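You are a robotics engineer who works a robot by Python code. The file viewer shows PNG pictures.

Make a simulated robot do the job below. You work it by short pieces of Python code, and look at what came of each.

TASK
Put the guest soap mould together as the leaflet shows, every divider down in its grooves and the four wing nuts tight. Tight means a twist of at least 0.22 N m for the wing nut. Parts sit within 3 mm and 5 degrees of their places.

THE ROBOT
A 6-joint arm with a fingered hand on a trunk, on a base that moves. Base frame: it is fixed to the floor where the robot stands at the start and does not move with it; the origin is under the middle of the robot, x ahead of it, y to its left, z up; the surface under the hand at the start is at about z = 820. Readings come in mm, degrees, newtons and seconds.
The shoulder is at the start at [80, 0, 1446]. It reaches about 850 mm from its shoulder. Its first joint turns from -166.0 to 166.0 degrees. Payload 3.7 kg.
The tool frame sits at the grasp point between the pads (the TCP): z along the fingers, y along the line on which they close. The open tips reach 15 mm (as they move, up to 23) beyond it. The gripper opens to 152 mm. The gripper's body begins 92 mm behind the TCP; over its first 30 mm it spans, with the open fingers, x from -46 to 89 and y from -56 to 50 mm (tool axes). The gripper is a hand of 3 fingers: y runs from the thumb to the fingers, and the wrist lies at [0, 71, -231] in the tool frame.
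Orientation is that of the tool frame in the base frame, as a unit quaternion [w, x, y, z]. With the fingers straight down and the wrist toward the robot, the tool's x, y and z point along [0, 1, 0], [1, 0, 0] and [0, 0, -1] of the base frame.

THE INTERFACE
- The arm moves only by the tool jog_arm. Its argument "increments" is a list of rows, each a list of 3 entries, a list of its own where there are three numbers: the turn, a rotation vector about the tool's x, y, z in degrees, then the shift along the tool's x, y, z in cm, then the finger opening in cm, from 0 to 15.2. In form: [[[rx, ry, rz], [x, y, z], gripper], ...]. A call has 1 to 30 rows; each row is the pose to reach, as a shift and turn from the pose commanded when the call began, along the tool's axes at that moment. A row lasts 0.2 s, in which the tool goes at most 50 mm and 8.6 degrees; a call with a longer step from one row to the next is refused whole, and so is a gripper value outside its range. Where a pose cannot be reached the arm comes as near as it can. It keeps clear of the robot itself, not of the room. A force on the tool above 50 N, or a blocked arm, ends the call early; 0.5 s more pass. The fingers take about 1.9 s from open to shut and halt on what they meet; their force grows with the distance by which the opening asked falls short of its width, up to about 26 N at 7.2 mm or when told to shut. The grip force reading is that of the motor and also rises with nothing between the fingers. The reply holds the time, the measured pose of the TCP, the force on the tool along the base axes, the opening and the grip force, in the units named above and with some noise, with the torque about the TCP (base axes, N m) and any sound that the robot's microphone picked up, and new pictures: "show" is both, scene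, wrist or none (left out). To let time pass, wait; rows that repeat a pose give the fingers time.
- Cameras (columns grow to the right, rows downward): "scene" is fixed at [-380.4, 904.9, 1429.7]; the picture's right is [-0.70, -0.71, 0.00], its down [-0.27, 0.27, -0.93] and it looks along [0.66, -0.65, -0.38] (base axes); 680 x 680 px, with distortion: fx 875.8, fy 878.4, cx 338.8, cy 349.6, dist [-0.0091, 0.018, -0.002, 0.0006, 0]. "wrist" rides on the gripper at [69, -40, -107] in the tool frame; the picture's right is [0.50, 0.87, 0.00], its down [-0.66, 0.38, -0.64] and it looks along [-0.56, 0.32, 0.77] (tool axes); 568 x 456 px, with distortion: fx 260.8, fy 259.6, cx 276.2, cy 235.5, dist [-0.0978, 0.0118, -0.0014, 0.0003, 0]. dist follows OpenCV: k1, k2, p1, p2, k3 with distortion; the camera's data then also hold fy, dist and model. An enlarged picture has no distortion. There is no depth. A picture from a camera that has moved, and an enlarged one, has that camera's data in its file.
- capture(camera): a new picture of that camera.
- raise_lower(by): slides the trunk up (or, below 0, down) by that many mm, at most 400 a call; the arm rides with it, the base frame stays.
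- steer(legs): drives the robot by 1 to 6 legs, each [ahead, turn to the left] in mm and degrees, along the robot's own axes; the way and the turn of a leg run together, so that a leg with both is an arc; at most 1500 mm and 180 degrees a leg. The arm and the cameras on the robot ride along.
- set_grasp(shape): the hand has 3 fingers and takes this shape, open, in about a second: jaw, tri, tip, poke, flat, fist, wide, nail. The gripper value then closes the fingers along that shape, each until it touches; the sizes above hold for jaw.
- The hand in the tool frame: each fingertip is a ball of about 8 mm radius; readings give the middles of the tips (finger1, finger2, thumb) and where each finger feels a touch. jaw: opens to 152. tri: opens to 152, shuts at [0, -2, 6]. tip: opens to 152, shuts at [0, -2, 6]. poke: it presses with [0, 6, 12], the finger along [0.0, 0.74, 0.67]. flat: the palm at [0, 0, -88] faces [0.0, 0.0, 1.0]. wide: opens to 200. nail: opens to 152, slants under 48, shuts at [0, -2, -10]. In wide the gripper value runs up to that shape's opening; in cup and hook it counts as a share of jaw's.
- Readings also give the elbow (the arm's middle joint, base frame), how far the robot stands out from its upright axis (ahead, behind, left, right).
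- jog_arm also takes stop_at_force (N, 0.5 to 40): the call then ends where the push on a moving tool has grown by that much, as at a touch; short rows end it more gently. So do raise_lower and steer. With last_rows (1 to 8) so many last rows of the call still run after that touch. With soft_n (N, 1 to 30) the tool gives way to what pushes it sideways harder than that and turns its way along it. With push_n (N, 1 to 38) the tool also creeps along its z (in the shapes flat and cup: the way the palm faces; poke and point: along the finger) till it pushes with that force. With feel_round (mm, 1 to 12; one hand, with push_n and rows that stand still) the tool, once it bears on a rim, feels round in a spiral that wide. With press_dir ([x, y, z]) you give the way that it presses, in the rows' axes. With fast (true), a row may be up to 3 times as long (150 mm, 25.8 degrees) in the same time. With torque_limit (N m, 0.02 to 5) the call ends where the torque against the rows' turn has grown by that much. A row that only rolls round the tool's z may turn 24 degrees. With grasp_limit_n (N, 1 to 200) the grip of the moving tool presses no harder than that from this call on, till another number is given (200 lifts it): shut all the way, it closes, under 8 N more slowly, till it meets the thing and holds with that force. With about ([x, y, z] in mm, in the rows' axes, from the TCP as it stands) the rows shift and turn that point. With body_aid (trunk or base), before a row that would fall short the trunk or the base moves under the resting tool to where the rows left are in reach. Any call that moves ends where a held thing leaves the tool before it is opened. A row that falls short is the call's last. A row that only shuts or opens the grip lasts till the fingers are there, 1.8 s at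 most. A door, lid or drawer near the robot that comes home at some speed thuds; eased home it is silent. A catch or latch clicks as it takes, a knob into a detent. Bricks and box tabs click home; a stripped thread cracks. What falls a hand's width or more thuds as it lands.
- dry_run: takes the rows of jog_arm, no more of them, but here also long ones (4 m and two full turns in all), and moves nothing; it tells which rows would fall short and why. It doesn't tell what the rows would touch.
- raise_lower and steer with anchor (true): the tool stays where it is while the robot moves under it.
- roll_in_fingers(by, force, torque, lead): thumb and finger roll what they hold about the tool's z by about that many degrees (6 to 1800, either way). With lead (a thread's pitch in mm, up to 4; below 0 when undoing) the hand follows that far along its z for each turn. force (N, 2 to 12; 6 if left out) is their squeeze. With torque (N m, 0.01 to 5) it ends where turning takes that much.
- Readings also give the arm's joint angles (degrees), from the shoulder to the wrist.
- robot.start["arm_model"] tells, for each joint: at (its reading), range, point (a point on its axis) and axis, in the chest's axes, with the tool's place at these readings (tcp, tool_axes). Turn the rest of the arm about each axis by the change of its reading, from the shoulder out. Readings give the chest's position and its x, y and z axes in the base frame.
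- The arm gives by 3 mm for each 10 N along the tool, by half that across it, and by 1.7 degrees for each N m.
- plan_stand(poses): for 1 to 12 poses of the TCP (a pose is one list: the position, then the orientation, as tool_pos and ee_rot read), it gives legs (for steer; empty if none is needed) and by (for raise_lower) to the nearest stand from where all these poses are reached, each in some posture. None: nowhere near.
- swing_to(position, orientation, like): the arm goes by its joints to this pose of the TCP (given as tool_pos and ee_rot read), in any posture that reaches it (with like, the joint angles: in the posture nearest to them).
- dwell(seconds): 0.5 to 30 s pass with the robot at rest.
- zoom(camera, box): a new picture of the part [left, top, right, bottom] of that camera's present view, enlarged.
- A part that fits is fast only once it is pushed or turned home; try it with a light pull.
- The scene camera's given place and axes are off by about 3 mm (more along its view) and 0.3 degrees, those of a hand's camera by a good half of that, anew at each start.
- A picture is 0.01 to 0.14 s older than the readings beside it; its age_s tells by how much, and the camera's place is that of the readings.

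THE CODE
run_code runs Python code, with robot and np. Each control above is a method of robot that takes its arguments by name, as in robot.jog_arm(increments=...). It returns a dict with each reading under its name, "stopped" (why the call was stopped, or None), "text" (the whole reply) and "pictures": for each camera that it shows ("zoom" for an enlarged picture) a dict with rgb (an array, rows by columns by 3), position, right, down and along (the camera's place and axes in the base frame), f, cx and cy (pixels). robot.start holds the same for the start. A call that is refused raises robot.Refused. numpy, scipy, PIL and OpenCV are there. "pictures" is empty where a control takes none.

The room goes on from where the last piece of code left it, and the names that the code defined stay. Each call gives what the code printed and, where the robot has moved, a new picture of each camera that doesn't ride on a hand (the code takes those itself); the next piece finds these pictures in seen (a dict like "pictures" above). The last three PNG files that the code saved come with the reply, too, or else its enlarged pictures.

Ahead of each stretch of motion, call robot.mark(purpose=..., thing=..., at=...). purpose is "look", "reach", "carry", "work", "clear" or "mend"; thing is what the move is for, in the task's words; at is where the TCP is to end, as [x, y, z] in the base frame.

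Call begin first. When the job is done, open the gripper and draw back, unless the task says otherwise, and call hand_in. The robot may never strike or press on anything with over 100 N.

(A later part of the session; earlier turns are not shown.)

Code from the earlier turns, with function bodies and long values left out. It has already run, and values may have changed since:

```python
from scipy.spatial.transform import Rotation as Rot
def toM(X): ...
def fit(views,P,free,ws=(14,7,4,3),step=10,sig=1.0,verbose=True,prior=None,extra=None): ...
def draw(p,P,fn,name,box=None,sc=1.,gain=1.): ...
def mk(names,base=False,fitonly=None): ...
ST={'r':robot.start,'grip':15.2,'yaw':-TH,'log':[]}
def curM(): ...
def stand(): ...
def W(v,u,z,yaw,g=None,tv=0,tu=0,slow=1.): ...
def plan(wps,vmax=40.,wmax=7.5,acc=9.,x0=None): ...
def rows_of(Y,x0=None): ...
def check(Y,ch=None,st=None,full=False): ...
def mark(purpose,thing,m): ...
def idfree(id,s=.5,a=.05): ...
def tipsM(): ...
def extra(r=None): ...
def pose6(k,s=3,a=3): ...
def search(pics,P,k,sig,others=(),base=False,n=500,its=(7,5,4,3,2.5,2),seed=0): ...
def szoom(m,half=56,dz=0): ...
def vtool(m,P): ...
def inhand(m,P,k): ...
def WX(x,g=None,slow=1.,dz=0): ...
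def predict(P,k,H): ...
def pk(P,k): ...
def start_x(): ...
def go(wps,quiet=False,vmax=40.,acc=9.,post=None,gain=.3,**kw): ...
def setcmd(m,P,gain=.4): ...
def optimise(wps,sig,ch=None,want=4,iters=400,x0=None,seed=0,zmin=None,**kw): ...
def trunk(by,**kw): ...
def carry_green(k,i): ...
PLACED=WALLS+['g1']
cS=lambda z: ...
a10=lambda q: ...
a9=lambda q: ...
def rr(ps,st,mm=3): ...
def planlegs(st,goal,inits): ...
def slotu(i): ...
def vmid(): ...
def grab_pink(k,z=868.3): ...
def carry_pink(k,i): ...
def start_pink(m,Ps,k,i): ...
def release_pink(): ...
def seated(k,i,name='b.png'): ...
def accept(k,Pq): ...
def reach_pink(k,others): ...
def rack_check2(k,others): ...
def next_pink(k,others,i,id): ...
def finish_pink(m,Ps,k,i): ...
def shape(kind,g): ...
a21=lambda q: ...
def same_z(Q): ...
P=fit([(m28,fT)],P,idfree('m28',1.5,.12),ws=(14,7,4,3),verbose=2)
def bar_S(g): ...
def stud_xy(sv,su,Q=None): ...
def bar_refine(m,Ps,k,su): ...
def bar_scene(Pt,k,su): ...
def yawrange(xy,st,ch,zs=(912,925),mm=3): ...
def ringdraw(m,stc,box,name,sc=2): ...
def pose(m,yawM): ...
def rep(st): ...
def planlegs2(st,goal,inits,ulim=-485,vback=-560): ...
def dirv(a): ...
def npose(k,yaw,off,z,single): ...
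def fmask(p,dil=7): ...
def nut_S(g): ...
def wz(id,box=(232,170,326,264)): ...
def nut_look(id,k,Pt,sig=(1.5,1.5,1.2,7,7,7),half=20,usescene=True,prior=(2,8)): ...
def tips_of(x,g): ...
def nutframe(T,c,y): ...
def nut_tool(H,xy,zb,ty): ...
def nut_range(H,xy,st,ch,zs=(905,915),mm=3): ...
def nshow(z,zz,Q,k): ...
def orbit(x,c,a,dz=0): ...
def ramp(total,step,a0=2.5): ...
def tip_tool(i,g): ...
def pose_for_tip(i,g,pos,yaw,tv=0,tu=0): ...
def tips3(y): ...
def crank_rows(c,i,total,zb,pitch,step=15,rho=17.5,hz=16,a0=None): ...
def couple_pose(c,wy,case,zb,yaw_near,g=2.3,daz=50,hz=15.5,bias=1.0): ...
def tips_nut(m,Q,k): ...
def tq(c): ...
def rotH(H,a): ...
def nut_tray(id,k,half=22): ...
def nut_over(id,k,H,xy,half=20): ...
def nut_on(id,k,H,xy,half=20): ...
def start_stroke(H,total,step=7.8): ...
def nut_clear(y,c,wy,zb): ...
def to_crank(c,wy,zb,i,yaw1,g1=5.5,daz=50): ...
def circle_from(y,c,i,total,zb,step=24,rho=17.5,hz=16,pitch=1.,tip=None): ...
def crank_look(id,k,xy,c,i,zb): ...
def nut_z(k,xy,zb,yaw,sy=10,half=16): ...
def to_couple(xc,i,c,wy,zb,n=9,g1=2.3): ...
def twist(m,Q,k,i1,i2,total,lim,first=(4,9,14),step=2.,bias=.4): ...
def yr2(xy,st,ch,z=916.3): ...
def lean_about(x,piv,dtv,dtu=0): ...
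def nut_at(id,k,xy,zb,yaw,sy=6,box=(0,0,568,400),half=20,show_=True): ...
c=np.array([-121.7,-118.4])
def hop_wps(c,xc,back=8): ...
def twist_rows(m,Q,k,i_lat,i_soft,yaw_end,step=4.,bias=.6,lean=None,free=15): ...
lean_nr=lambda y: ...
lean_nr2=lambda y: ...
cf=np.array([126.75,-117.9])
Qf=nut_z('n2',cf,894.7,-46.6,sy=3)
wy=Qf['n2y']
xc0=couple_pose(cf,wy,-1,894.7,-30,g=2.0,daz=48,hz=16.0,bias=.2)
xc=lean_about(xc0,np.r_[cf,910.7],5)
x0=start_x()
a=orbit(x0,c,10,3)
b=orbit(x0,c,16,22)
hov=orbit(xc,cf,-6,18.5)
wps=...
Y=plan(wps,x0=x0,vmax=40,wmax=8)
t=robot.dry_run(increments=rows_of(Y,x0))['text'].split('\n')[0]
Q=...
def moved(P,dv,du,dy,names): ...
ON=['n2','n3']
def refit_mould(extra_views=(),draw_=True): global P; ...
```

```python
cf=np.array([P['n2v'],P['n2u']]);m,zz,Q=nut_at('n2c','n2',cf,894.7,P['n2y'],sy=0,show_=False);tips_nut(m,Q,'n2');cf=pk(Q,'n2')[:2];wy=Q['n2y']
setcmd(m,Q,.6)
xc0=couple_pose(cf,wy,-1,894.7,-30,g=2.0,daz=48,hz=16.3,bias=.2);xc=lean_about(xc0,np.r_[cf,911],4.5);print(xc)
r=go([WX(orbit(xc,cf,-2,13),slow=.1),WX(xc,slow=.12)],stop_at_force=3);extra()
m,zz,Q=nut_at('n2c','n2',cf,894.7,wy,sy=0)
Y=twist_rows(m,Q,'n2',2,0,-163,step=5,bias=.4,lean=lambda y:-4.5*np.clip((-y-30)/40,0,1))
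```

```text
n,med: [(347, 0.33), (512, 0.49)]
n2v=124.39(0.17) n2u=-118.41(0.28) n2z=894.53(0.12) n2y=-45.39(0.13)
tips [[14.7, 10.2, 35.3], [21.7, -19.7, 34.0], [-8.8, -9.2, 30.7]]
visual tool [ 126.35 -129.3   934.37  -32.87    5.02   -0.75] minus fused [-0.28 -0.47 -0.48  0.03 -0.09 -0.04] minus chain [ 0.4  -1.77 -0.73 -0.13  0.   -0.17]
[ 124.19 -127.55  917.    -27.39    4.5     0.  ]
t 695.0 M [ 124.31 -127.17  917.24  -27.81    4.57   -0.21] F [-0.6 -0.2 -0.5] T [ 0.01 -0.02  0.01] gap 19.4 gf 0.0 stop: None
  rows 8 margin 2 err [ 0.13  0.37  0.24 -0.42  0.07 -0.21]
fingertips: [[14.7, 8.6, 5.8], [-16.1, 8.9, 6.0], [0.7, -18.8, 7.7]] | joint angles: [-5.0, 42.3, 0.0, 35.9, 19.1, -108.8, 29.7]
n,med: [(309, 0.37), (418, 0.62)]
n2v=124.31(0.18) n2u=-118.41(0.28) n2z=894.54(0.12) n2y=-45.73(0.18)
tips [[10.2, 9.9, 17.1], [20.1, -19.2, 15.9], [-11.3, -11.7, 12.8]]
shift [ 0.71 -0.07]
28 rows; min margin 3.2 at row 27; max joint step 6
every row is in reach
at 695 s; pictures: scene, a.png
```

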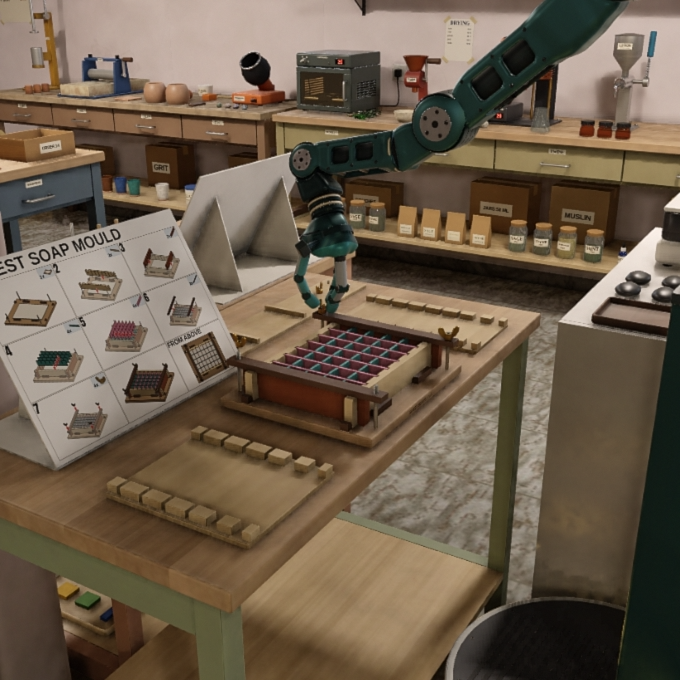

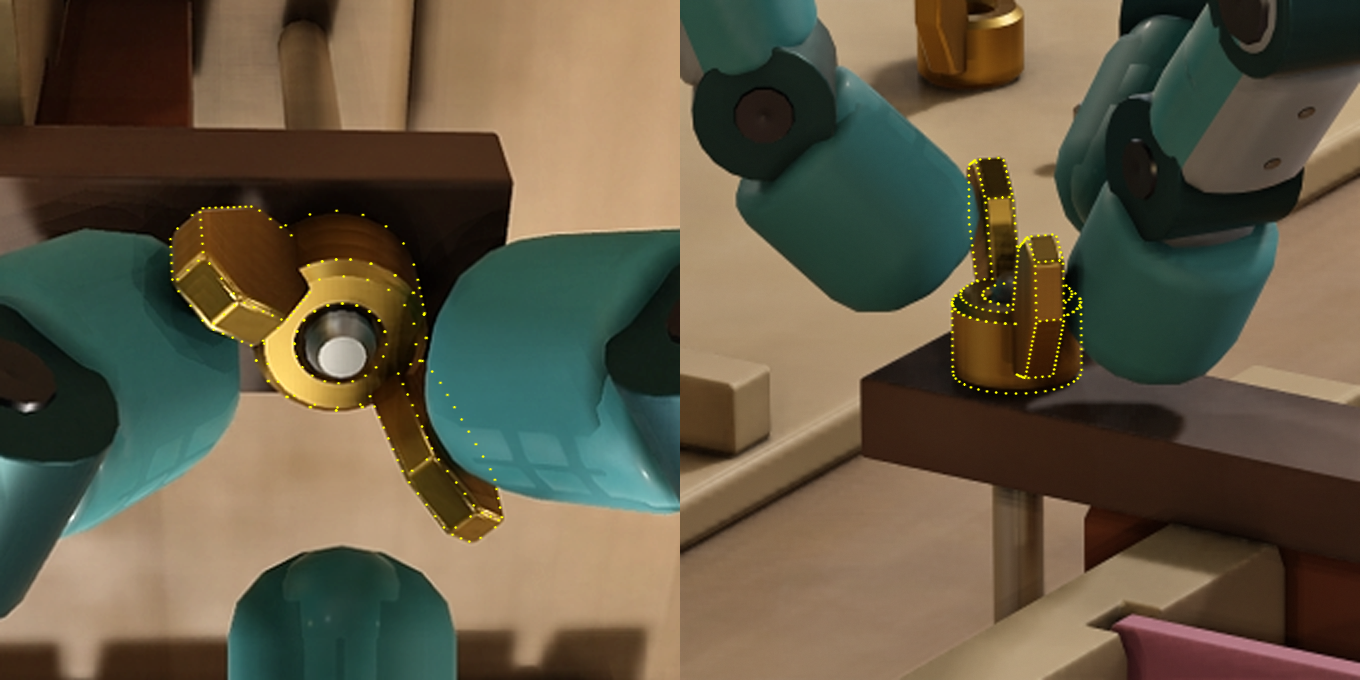

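```python
wy=Q['n2y'];y0=curM()[3];mark('work','wing nut',Y[-1]);r=go(Y,torque_limit=.34);extra();tq(cf)
m,zz,Q=nut_at('n2c','n2',cf,894.3,wy-(y0-curM()[3])+19,sy=8);tips_nut(m,Q,'n2')
```

```text
t 702.5 M [ 118.44 -110.96  918.6  -162.38   -7.81   -2.81] F [-3.4  3.1  0.3] T [ 0.06 -0.06  0.34] gap 20.3 gf 0.0 stop: None
  rows 28 margin 3 err [-0.17  0.46  1.02  0.49 -0.04  0.33]
fingertips: [[16.9, 9.8, 6.0], [-16.1, 8.9, 6.0], [0.7, -17.8, 6.1]] | touch: [[11.2, 9.8, 6.0], -, [6.4, -19.6, 2.5]] | joint angles: [-10.5, 21.8, 0.0, 74.0, 6.0, -64.6, 168.1]
F [-3.4  3.1  0.3] Tz about stud 0.347
n,med: [(272, 0.4), (115, 0.24)]
n2v=124.41(0.18) n2u=-118.37(0.26) n2z=894.35(0.12) n2y=-159.59(0.56)
tips [[14.9, 8.3, 18.9], [12.4, -24.6, 18.5], [-13.1, -6.6, 14.7]]
at 703 s; pictures: scene, a.png
```

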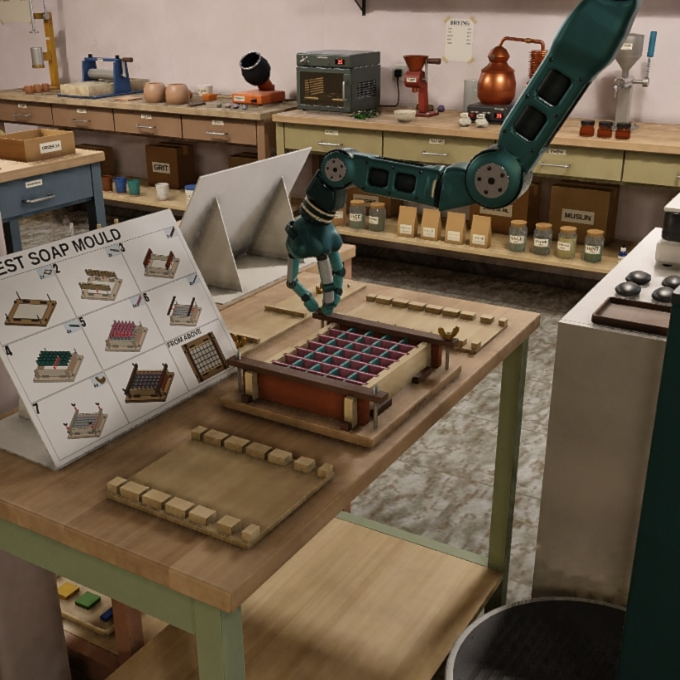

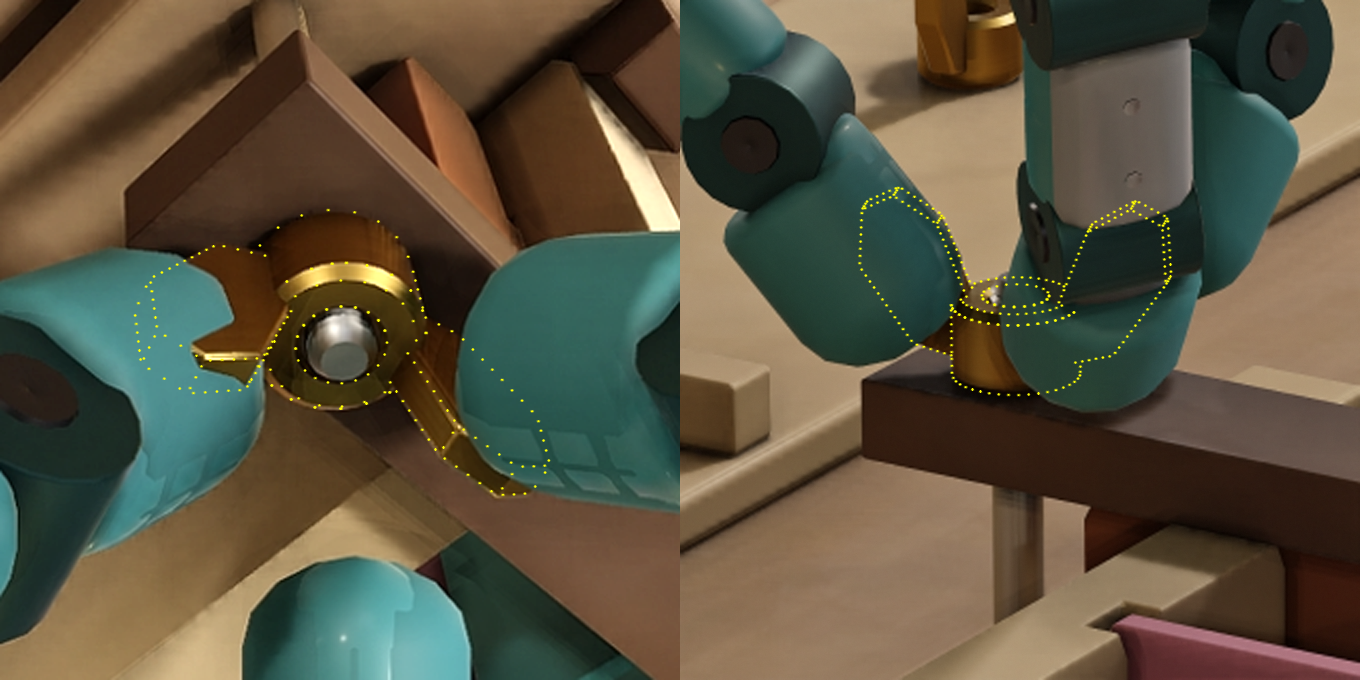

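```python
P.update(n2v=Q['n2v'],n2u=Q['n2u'],n2z=Q['n2z'],n2y=Q['n2y'])
def release_wps(m,Q,k,i1,i2):
    o=tips_nut(m,Q,k);mid=(o[i1,:2]+o[i2,:2])/2;wy=Q[k+'y'];sh=-(mid[0]*dirv(wy)+mid[1]*dirv(wy+90))*.6
    p,R=vtool(m,Q);x0=start_x();cc=pk(Q,k)[:2]-toM(p)[:2]+x0[:2];x1=x0+np.r_[sh,0,0,0,0]
    return [WX(orbit(x1,cc,10,1.5),slow=.45),WX(orbit(x1,cc,15,9),slow=.4),WX(orbit(x1,cc,16,24),slow=.6)]
yw=P['n4y']-91;xh=npose('n4',yw,1.4,868,yw+180);print(xh,rr([xh,xh-[0,0,25,0,0,0]],stand()[0]))
DZ=1468-1118
wps=release_wps(m,Q,'n2',0,2)+[W(200,-235,1075,-160,2.8),WX(xh,2.8,dz=DZ+2)]
for w in wps[:3]: w['g']=2.0
Y=plan(wps,x0=start_x(),vmax=44,wmax=8);check(Y);print(robot.dry_run(increments=rows_of(Y,start_x()))['text'].split('\n')[0]);print(Y[:8].round(1))
```

```text
[ 292.19 -378.9   868.   -168.69    0.      0.  ] (1040, 1130)
tips [[14.9, 8.3, 18.9], [12.4, -24.6, 18.5], [-13.1, -6.6, 14.7]]
19 rows; min margin 4.4 at row 0; max joint step 9
every row is in reach
[[ 118.5 -111.4  917.6 -161.8   -7.7   -3.3    2. ]
 [ 118.3 -111.5  917.8 -159.2   -7.5   -3.6    2. ]
 [ 118.  -111.7  918.3 -155.8   -7.3   -4.1    2. ]
 [ 117.7 -111.9  919.3 -152.4   -7.1   -4.5    2. ]
 [ 117.4 -112.3  922.8 -149.3   -6.8   -4.9    2. ]
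 [ 117.2 -112.6  937.3 -147.    -6.6   -5.1    2. ]
 [ 119.9 -116.9  963.  -147.4   -6.1   -4.9    2. ]
 [ 131.8 -134.5  990.5 -149.4   -4.7   -3.9    2.2]]
at 703 s; pictures: scene
```

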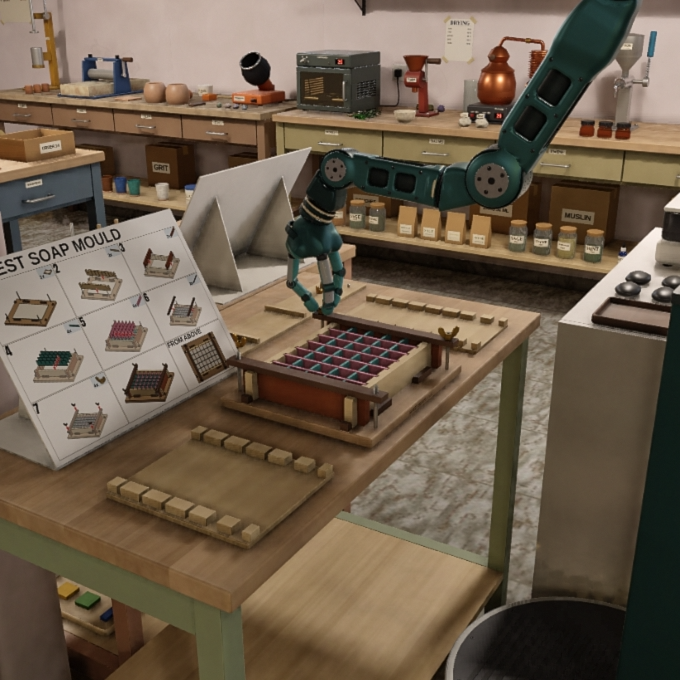

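```python
mark('clear','wing nut',Y[6]);go(Y);extra()
mark('reach','wing nut',xh-[0,0,24,0,0,0])
zs=szoom([280,-200,840],60);draw(zs,P,mk(['n1','n4','n2']),'b.png',sc=1.2)
trunk(-DZ);extra()
z,zz,Q=nut_tray('n4h','n4');tips_nut(z,Q,'n4')
```

```text
t 706.8 M [ 291.08 -381.58 1219.4  -168.97    0.05    0.44] F [0.4 0.3 0.2] T [-0.02 -0.03 -0.01] gap 27.7 gf 0.1 stop: None
  rows 19 margin 5 err [-1.11 -2.68 -0.6  -0.28  0.05  0.44]
fingertips: [[19.0, 10.3, 5.6], [-18.9, 11.1, 6.1], [-0.7, -22.6, 6.5]] | joint angles: [18.3, 75.8, 0.0, 28.5, 22.1, -70.6, 146.2]
t 711.3 M [ 291.76 -380.98  870.9  -168.95    0.13    0.4 ] F [-0.2 -0.5  0.2] T [-0.02 -0.01 -0.01] gap 27.7 gf 0.2 stop: None
chain err [-0.1  -1.27  1.08 -0.19  0.12  0.27] ((np.float64(-417.1220496807342), np.float64(-166.28575470181775), np.float64(-3.610120895838614)), np.float64(1120.8))
fingertips: [[19.0, 10.3, 5.6], [-18.9, 11.1, 6.1], [-0.7, -22.6, 6.5]] | joint angles: [18.3, 76.0, 0.0, 28.0, 22.2, -70.2, 146.0]
n,med: [(412, 0.57), (330, 0.4)]
n4h_x=0.71(0.15) n4h_y=-1.57(0.20) n4h_z=-0.40(0.58) n4h_a=0.01(0.05) n4h_b=0.01(0.05) n4h_c=0.00(0.05) n4v=293.41(0.07) n4u=-378.54(0.11) n4y=-77.74(0.17)
tips [[22.4, -12.7, 36.8], [-15.5, -12.7, 36.6], [3.4, 20.6, 36.2]]
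at 711 s; pictures: scene, b.png, a.png
```

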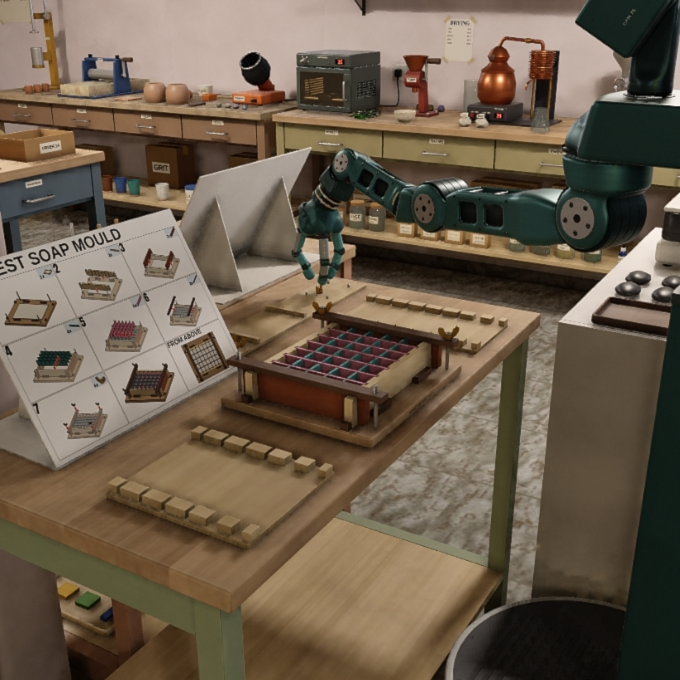

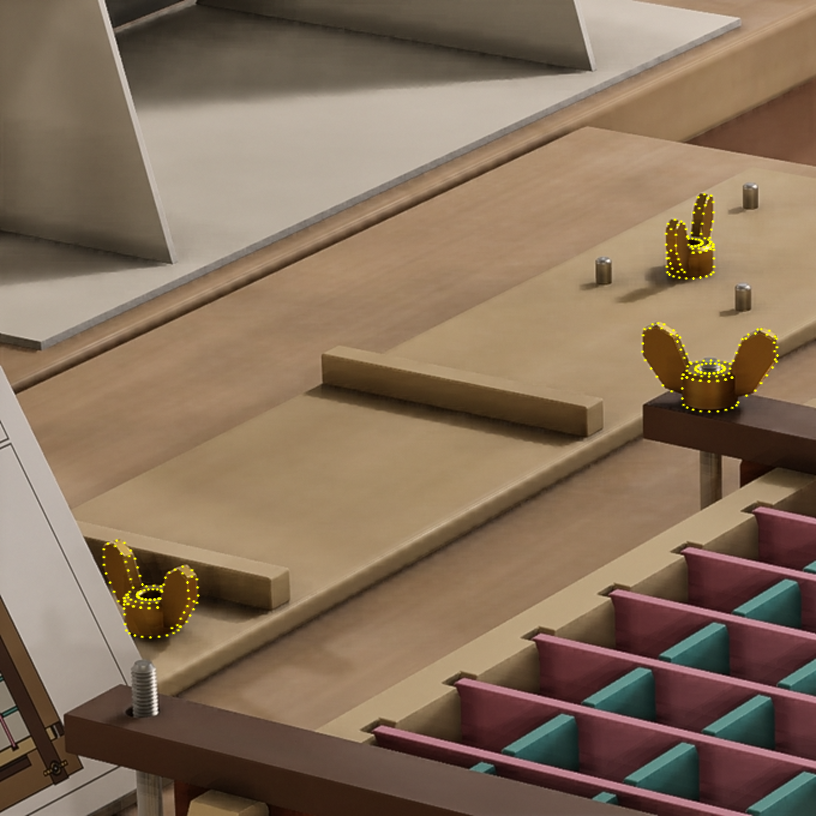

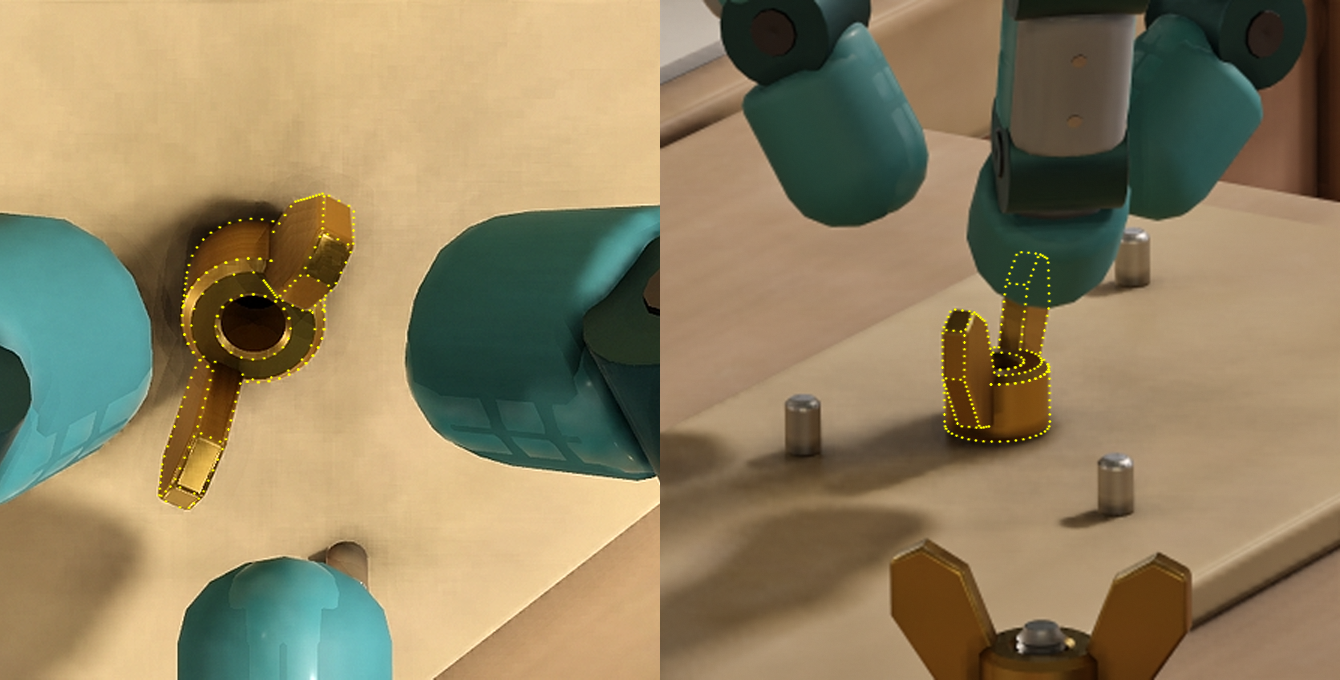

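```python
P.update({k:Q[k] for k in ('n4v','n4u','n4y')});yw=P['n4y']-90.5
setcmd(z,Q,.7)
x=npose('n4',yw,1.7,843.6,yw+180)
r=go([WX(x,2.8,dz=18,slow=.14),WX(x,2.8,dz=7,slow=.14),WX(x,2.45,slow=.05)],stop_at_force=1.5,grasp_limit_n=2.5);extra();print(tipsM().round(1))
z,zz,Q=nut_tray('n4i','n4');o=tips_nut(z,Q,'n4')
```

```text
visual tool [ 292.18 -382.56  870.18 -168.95    0.13    0.39] minus fused [ 0.42 -1.58 -0.72  0.    0.   -0.01] minus chain [ 0.32 -2.85  0.36 -0.18  0.12  0.26]
t 713.4 M [ 291.11 -378.52  844.14 -168.49    0.02   -0.23] F [ 0.7 -0.3  1. ] T [ 0.03 -0.02 -0.01] gap 24.7 gf 0.2 stop: None
  rows 8 margin 6 err [-0.64  0.36  0.54 -0.25  0.02 -0.23]
fingertips: [[17.2, 9.7, 5.9], [-17.2, 10.3, 5.7], [-0.1, -20.0, 5.8]] | touch: [-, -, [-3.7, -21.7, 14.7]] | joint angles: [17.9, 73.3, 0.0, 28.4, 22.0, -68.0, 144.8]
[[ 285.  -397.3  838.3]
 [ 277.6 -363.7  838.4]
 [ 310.7 -374.5  838.3]]
n,med: [(358, 1.33), (127, 0.68)]
n4i_x=0.56(0.15) n4i_y=-0.78(0.24) n4i_z=2.03(0.70) n4i_a=0.00(0.05) n4i_b=0.00(0.05) n4i_c=0.00(0.05) n4v=293.42(0.15) n4u=-378.57(0.20) n4y=-77.41(0.20)
tips [[16.2, -13.1, 8.7], [-18.2, -13.1, 8.7], [-0.6, 16.9, 8.7]]
at 713 s; pictures: scene, a.png
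```

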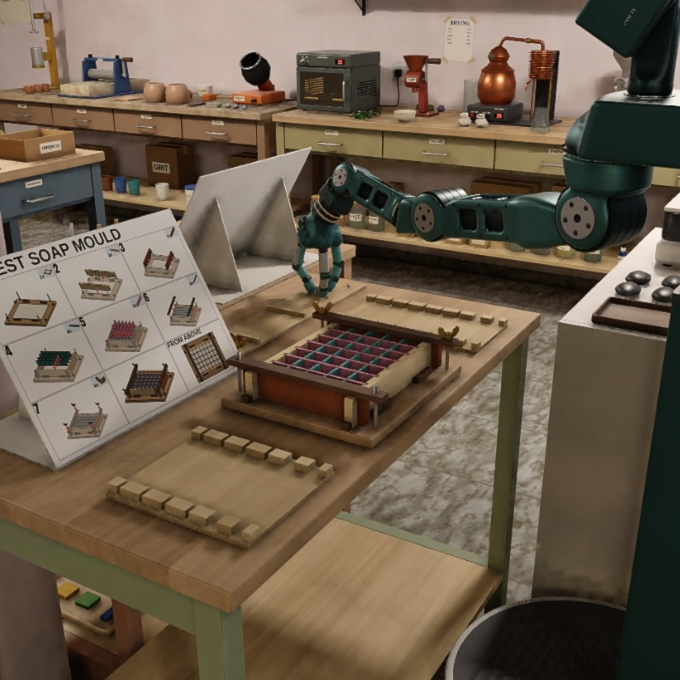

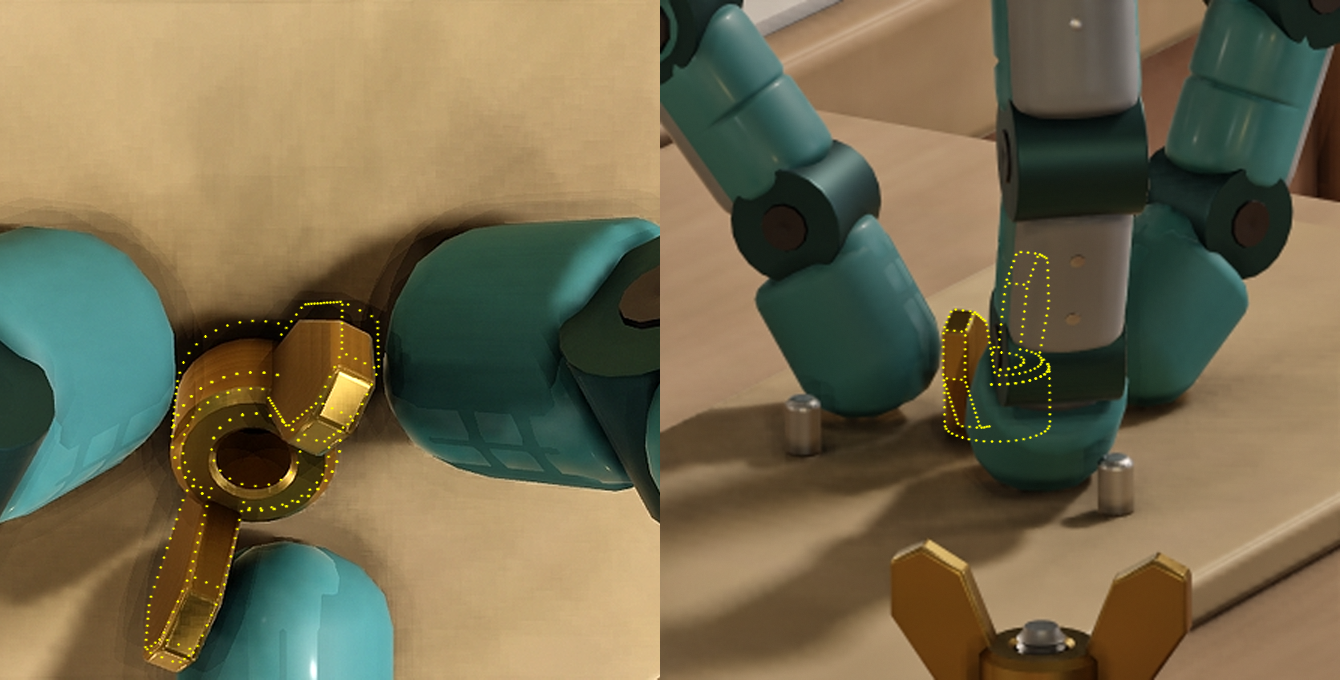

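```python
Qs=search([z],dict(P,n4rv=0,n4ru=0),'n4',(1.2,1.2,.8,2,.01,.01),n=300,its=(9,6,4,3,2));Qs.update(n4rv=0,n4ru=0)
Qs=fit([(z,mk(['n4']))],Qs,{'n4v':1.5,'n4u':1.5,'n4z':1,'n4y':3},ws=(5,3,3),step=4);o=tips_nut(z,Qs,'n4');nshow(z,zz,Qs,'n4')
ctr=o[:,:2].mean(0);want=np.array([0,-1.4*np.sign(o[2,1])]);d=want-ctr;sh=d[0]*dirv(Qs['n4y'])+d[1]*dirv(Qs['n4y']+90);print(ctr,sh)
```

```text
n,med: [(471, 0.43)]
n4v=293.16(0.14) n4u=-376.99(0.18) n4z=828.77(0.33) n4y=-77.93(0.21)
tips [[18.2, -12.2, 9.5], [-16.2, -12.5, 9.6], [1.2, 17.7, 9.6]]
[ 1.06 -2.33] [0.69 1.23]
at 713 s; pictures: a.png
```

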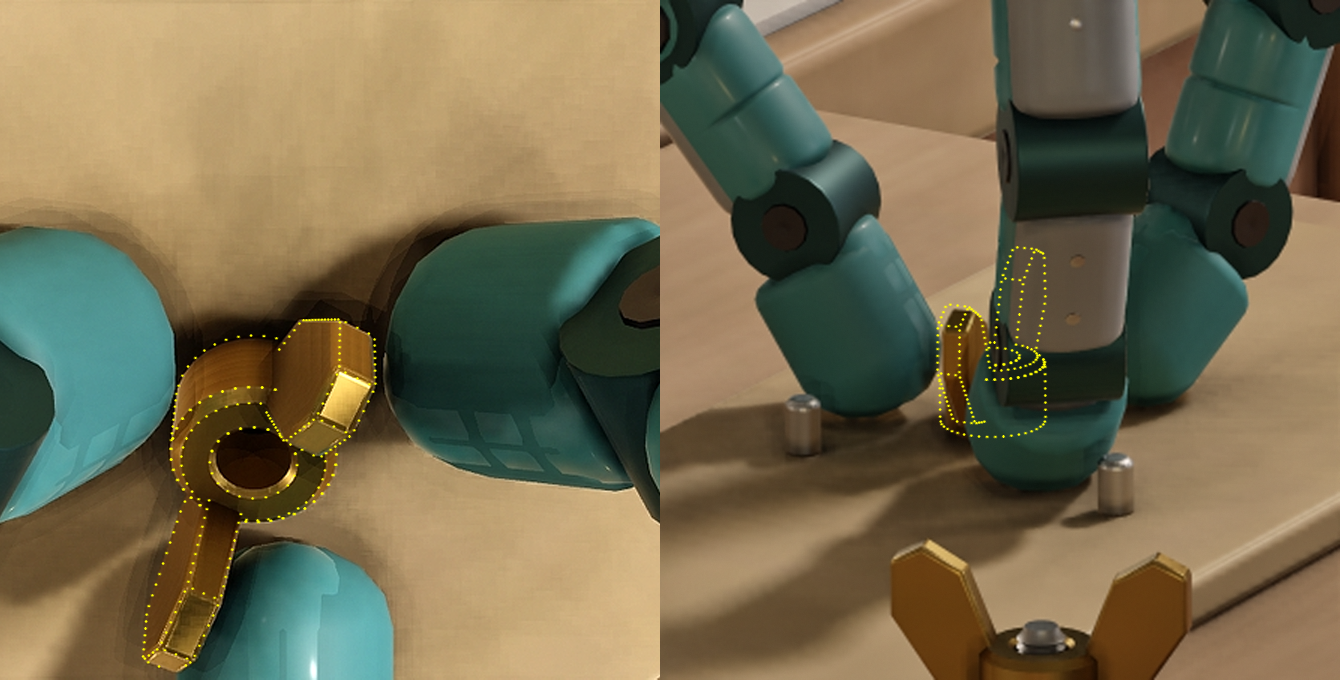

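```python
x2=start_x()+[0.1,.8,.45,0,0,0]
r=go([np.r_[x2,2.45],np.r_[x2,2.05],np.r_[x2,1.65],np.r_[x2,1.1]],grasp_limit_n=2.5);extra();print(tipsM().round(1))
z,zz,Q=nut_look('n4g','n4',dict(Qs),sig=(1.5,1.5,.7,4,4,4),usescene=False,prior=(2,5));tips_nut(z,Q,'n4')
H=inhand(z,Q,'n4');print(H[1],Rot.from_matrix(H[0]).as_euler('ZYX',degrees=True))
S_fl=np.array(stud_xy(1,1));S_nl=np.array(stud_xy(-1,1));print([(ch_,nut_range(H,S_fl,stand()[0],ch_,zs=(898,915))) for ch_ in (1240,1270,1300,1320,1340,1360,1380)])
```

```text
t 714.4 M [ 292.04 -377.75  844.23 -168.42   -0.04   -0.3 ] F [-0.1  0.4  0.5] T [-0.01  0.03  0.  ] gap 22.4 gf 2.2 stop: stopped in row 3: the held thing left the tool; the commanded pose is now the measured one
  rows 4 margin 7 err [ 0.38  0.23  0.02 -0.11 -0.05 -0.23]
mean force: [-0.15, 0.37, -0.1] | fingertips: [[13.8, 8.3, 4.5], [-13.8, 8.4, 5.2], [0.5, -17.2, 4.6]] | joint angles: [17.8, 73.8, 0.0, 27.3, 22.0, -67.5, 144.6] | stopped in row 3: the held thing left the tool; the commanded pose is now the measured one
[[ 286.7 -393.   839.8]
 [ 281.  -365.9  839. ]
 [ 309.  -374.8  839.6]]
n,med: [(494, 0.52)]
n4v=293.78(0.18) n4u=-376.80(0.23) n4z=828.85(0.34) n4y=-79.28(0.17) n4rv=0.66(0.28) n4ru=0.12(0.30)
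tips [[14.6, -10.0, 11.0], [-13.0, -10.5, 10.1], [0.9, 15.3, 10.7]]
[-0.65 -1.93 15.37] [   0.86   -0.4  -179.24]
[(1240, (-134, -62)), (1270, (-134, -52)), (1300, (-134, -34)), (1320, (-136, -38)), (1340, (-136, -44)), (1360, (-136, -50)), (1380, (-136, -58))]
at 714 s; pictures: scene, a.png
```

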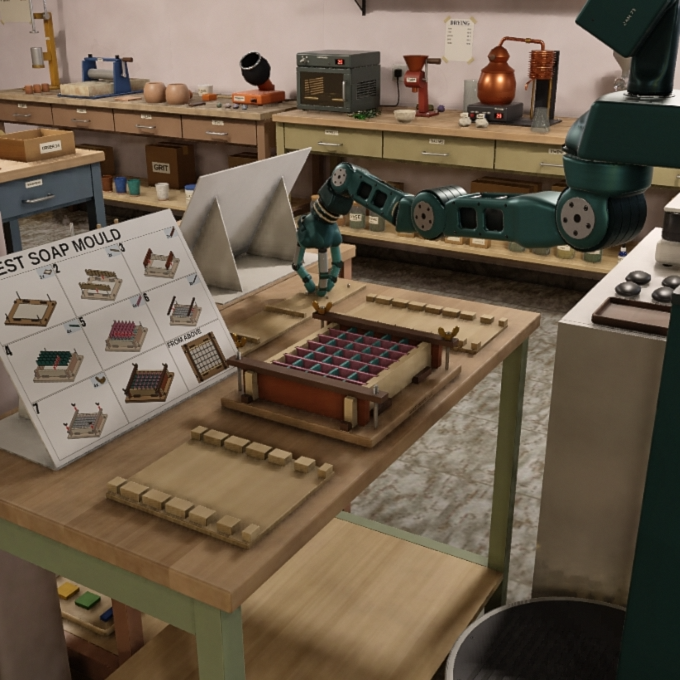

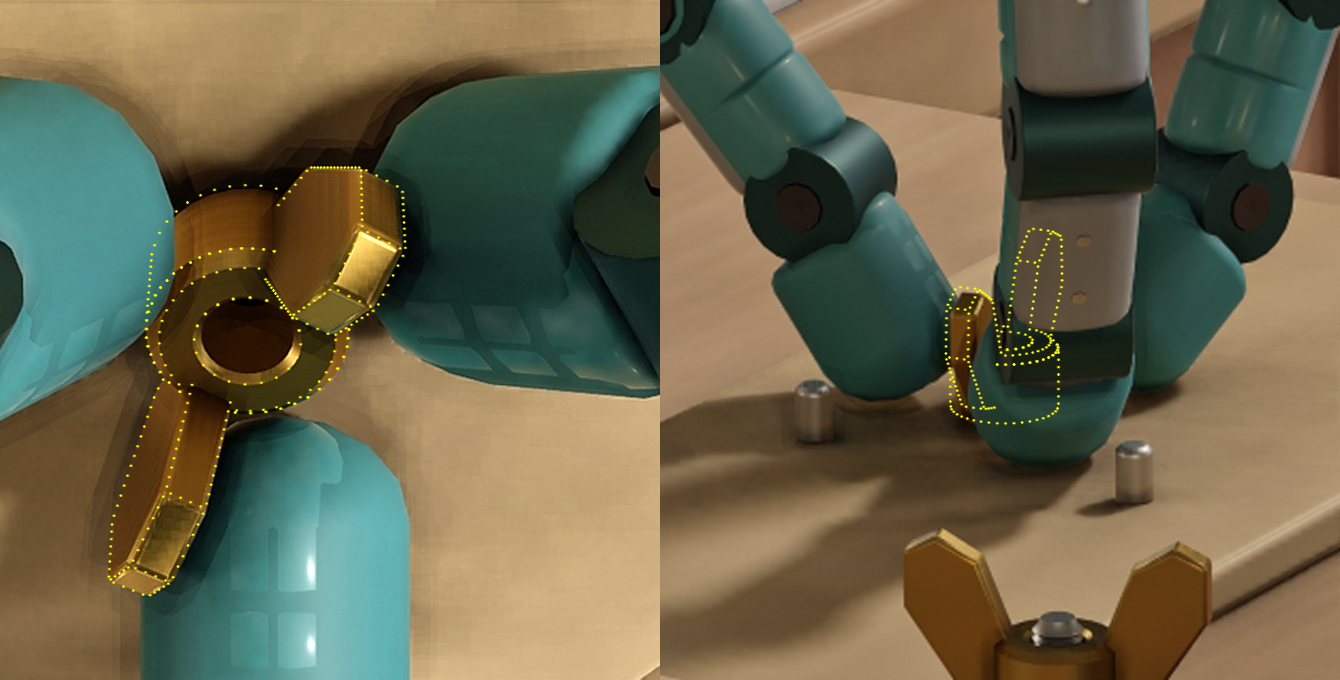

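```python
x2=start_x()+[0,.3,-.3,0,0,0]
r=go([np.r_[x2,1.6],np.r_[x2,1.1]],grasp_limit_n=2.5);extra();print(tipsM().round(1))
z,zz,Q=nut_look('n4g','n4',dict(Q),sig=(1,1,.7,4,4,4),usescene=False,prior=(2,5));tips_nut(z,Q,'n4')
H=inhand(z,Q,'n4');print(H[1],Rot.from_matrix(H[0]).as_euler('ZYX',degrees=True))
```

```text
t 715.3 M [ 291.95 -377.75  844.26 -168.42   -0.04   -0.29] F [-0.9  0.5 -0.1] T [-0.05 -0.05  0.02] gap 19.1 gf 2.3 stop: None
  rows 2 margin 7 err [-0.09 -0.3   0.33 -0.    0.    0.  ]
fingertips: [[12.6, 8.2, 4.9], [-12.7, 6.7, 4.8], [0.5, -17.2, 4.6]] | touch: [[12.4, 0.3, 5.3], [-12.1, 0.0, 4.9], [-0.4, -10.4, 5.7]] | joint angles: [17.8, 73.8, 0.0, 27.3, 22.0, -67.5, 144.6]
[[ 286.4 -391.8  839.4]
 [ 282.8 -366.7  839.4]
 [ 308.9 -374.8  839.6]]
n,med: [(444, 0.48)]
n4v=293.83(0.19) n4u=-376.79(0.25) n4z=828.85(0.36) n4y=-79.28(0.17) n4rv=0.56(0.29) n4ru=0.16(0.33)
tips [[13.3, -10.0, 10.6], [-12.0, -8.9, 10.6], [0.9, 15.2, 10.8]]
[-0.64 -2.06 15.41] [   0.86   -0.44 -179.35]
at 715 s; pictures: scene, a.png
```

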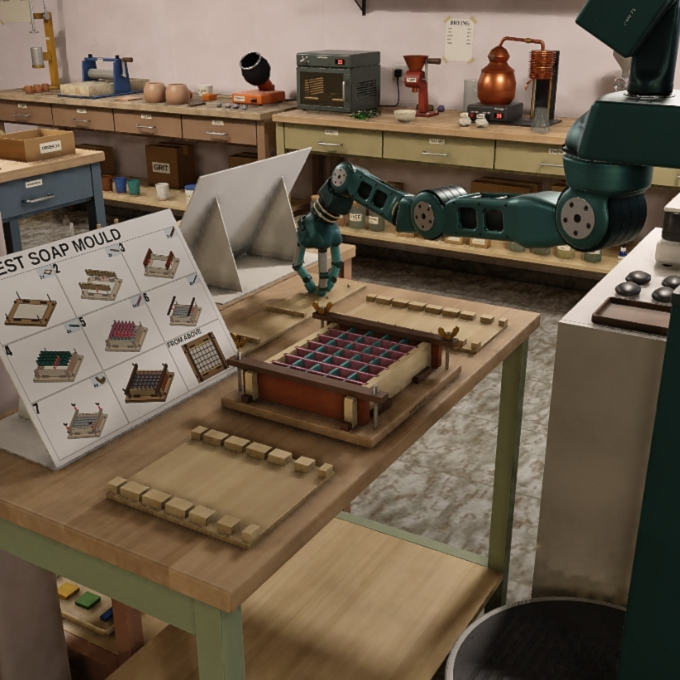

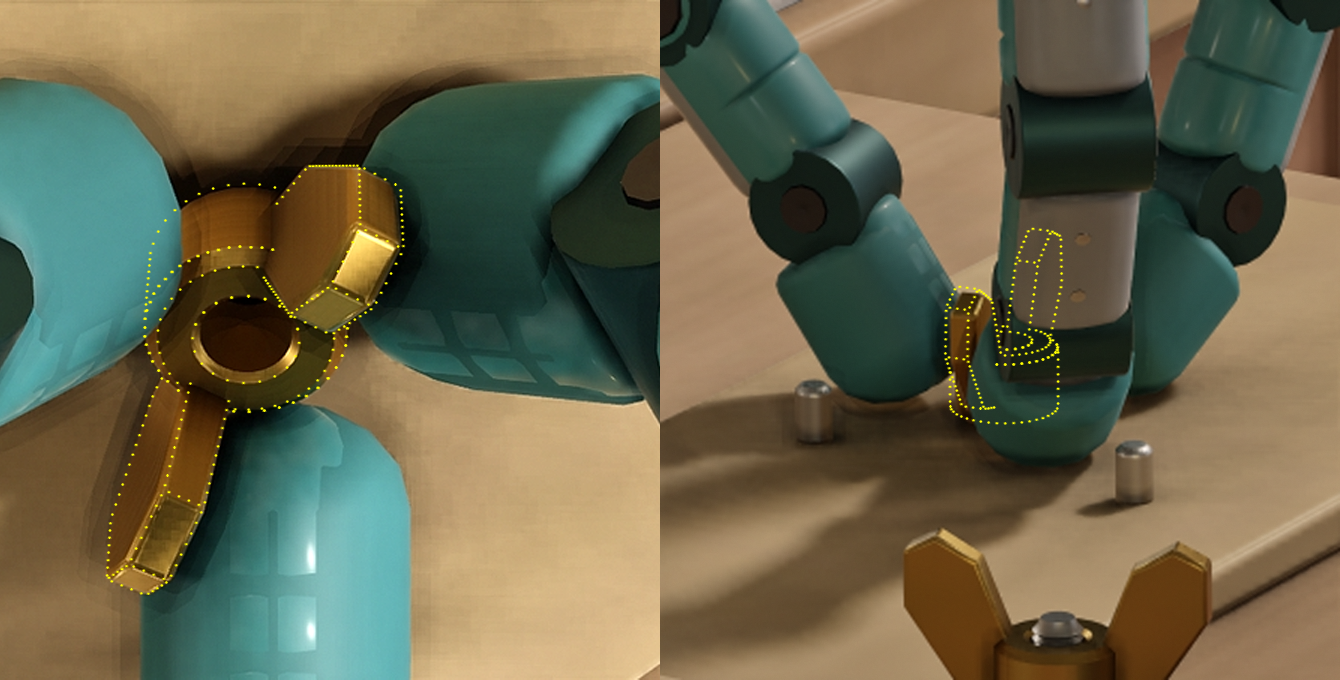

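```python
xh=nut_tool(H,S_fl,914,-66);mark('carry','wing nut',xh);ST['chain']=curM()
trunk(172);extra()
z=wz('n4k');Q=fit([(z,mk(['n4']))],predict(P,'n4',H),pose6('n4',.5,2),ws=(6,4,3),step=4);H=inhand(z,Q,'n4');print(H[1],Rot.from_matrix(H[0]).as_euler('ZYX',degrees=True))
draw(z,Q,mk(['n4']),'a.png',sc=1.2)
xh=nut_tool(H,S_fl,914,-66);print(xh)
wps=[W(165,-140,985,-125),WX(xh+[0,-25,14,-5,0,0]),WX(xh,slow=.4)]
Y=plan(wps,x0=start_x());check(Y,full=True);print(robot.dry_run(increments=rows_of(Y,start_x()))['text'].split('\n')[0])
```

```text
t 718.0 M [ 292.02 -377.09 1014.34 -168.41   -0.12   -0.23] F [-0.4  0.2 -0.4] T [ 0.02 -0.01  0.01] gap 17.7 gf 2.6 stop: None
chain err [ 0.07  0.66 -1.92  0.01 -0.08  0.07] ((np.float64(-416.83637595120007), np.float64(-166.77400721871246), np.float64(-3.610120895838614)), np.float64(1294.0))
fingertips: [[12.8, 6.6, 4.8], [-12.7, 6.7, 4.8], [0.1, -16.8, 5.6]] | touch: [[13.0, -1.2, 5.8], [-12.2, 0.2, 6.2], [-0.5, -9.4, 7.1]] | joint angles: [17.7, 73.5, 0.0, 27.3, 22.0, -67.3, 144.6]
n,med: [(427, 0.57)]
n4v=292.99(0.14) n4u=-376.58(0.18) n4z=999.12(0.27) n4y=-78.92(0.17) n4rv=-5.46(0.32) n4ru=-0.24(0.28)
[-0.36 -1.1  15.22] [  0.51   0.04 174.71]
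[128.14 127.83 929.05 -66.    -2.15   4.84]
[ 289. -373. 1016. -168.   -0.   -0.    1.] [ 18.  71.  33.  22. -70. 145.] 13
[ 280. -362. 1014. -166.   -0.   -0.    1.] [ 17.  67.  42.  22. -76. 146.] 22
[ 267. -343. 1012. -163.   -0.   -0.    1.] [ 16.  62.  53.  23. -82. 146.] 26
[ 250. -318. 1009. -158.   -0.   -0.    1.] [ 15.  57.  64.  24. -88. 146.] 26
[ 229. -286. 1005. -153.   -0.   -0.    1.] [ 12.  52.  74.  26. -94. 146.] 21
[ 210. -252. 1001. -147.   -0.   -0.    1.] [ 10.  48.  81.  28. -99. 145.] 16
[ 193. -218.  996. -140.   -0.   -0.    1.] [   7.   45.   87.   30. -102.  144.] 13
[ 178. -182.  991. -133.   -0.   -0.    1.] [   4.   43.   91.   33. -105.  143.] 10
[ 166. -145.  986. -126.   -0.   -0.    1.] [   0.   41.   93.   35. -107.  141.] 8
[ 158. -110.  981. -119.   -0.    0.    1.] [  -3.   40.   93.   37. -108.  138.] 7
[ 151.  -77.  977. -112.   -0.    1.    1.] [  -7.   40.   92.   39. -108.  136.] 7
[ 144.  -45.  972. -104.   -1.    2.    1.] [ -10.   40.   90.   41. -109.  133.] 6
[139. -14. 968. -97.  -1.   3.   1.] [ -13.   41.   87.   44. -109.  129.] 6
[134.  18. 963. -90.  -2.   3.   1.] [ -16.   42.   83.   46. -109.  125.] 6
[131.  49. 957. -83.  -2.   4.   1.] [ -19.   44.   78.   47. -108.  120.] 7
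[129.  76. 951. -77.  -2.   5.   1.] [ -22.   46.   73.   48. -107.  115.] 8
[128.  97. 945. -72.  -2.   5.   1.] [ -24.   48.   67.   48. -106.  110.] 9
[128. 111. 939. -69.  -2.   5.   1.] [ -25.   49.   63.   47. -105.  107.] 10
[128. 123. 932. -67.  -2.   5.   1.] [ -26.   50.   59.   47. -104.  104.] 11
[128. 128. 929. -66.  -2.   5.   1.] [ -27.   51.   57.   47. -103.  102.] 12
20 rows; min margin 6.1 at row 12; max joint step 11
every row is in reach
at 718 s; pictures: scene, a.png
```

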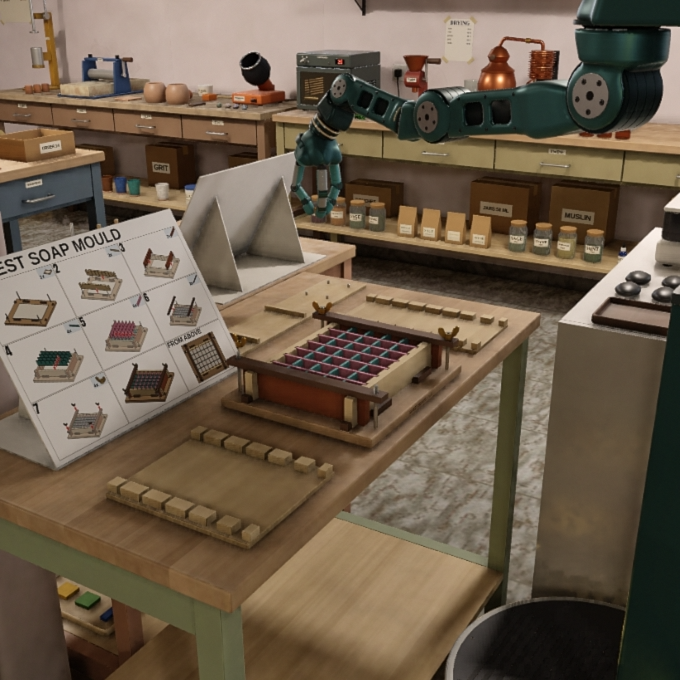

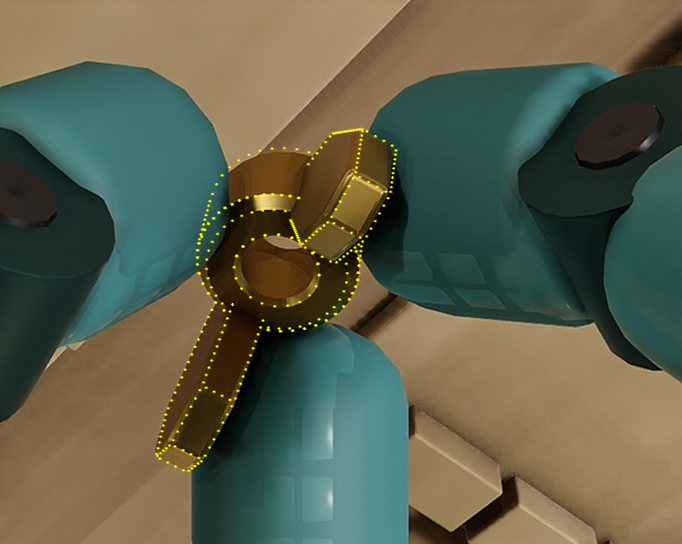

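```python
go(Y);extra()
refit_mould(draw_=False);S_fl=np.array(stud_xy(1,1));S_nl=np.array(stud_xy(-1,1))
z,zz,Q=nut_over('n4m','n4',H,S_fl)
```

```text
t 722.5 M [128.75 128.7  927.6  -66.09  -2.15   4.6 ] F [0.5 0.5 0.2] T [ 0.04 -0.   -0.01] gap 17.6 gf 2.1 stop: None
  rows 20 margin 6 err [ 0.61  0.87 -1.45 -0.09 -0.   -0.23]
fingertips: [[12.8, 6.6, 4.8], [-12.7, 6.7, 4.8], [0.1, -16.8, 5.6]] | touch: [[12.8, 0.6, 6.0], [-11.5, 0.1, 6.4], [0.0, -9.6, 6.5]] | joint angles: [-27.0, 51.1, 0.0, 56.2, 46.5, -102.5, 102.1]
n,med: [(855, 0.55), (1277, 0.57), (1447, 0.58), (699, 0.61)]
gv=0.00(0.03) gu=-0.01(0.05) gy=-0.00(0.02)
base 1.45 6.63 -0.49 [array([ 124.7, -118.8]), array([-123.9, -116.7]), array([-121.8,  132.1]), array([126.8, 130. ])]
n,med: [(795, 0.46)]
n4m_x=1.02(0.22) n4m_y=-0.53(0.26) n4m_z=0.96(0.23) n4m_a=0.05(0.05) n4m_b=-0.09(0.05) n4m_c=-0.08(0.03)
n,med: [(276, 0.47), (78, 0.63), (1111, 0.47)]
n4v=128.31(0.10) n4u=130.21(0.12) n4z=911.36(0.09) n4y=23.39(0.18) n4rv=-2.04(0.35) n4ru=-0.27(0.27)
pred [127.41 130.78 912.54  23.4   -0.21   0.1 ] off [1.5  0.26] stud tip px [350.3 382.7]
at 723 s; pictures: scene, a.png
```

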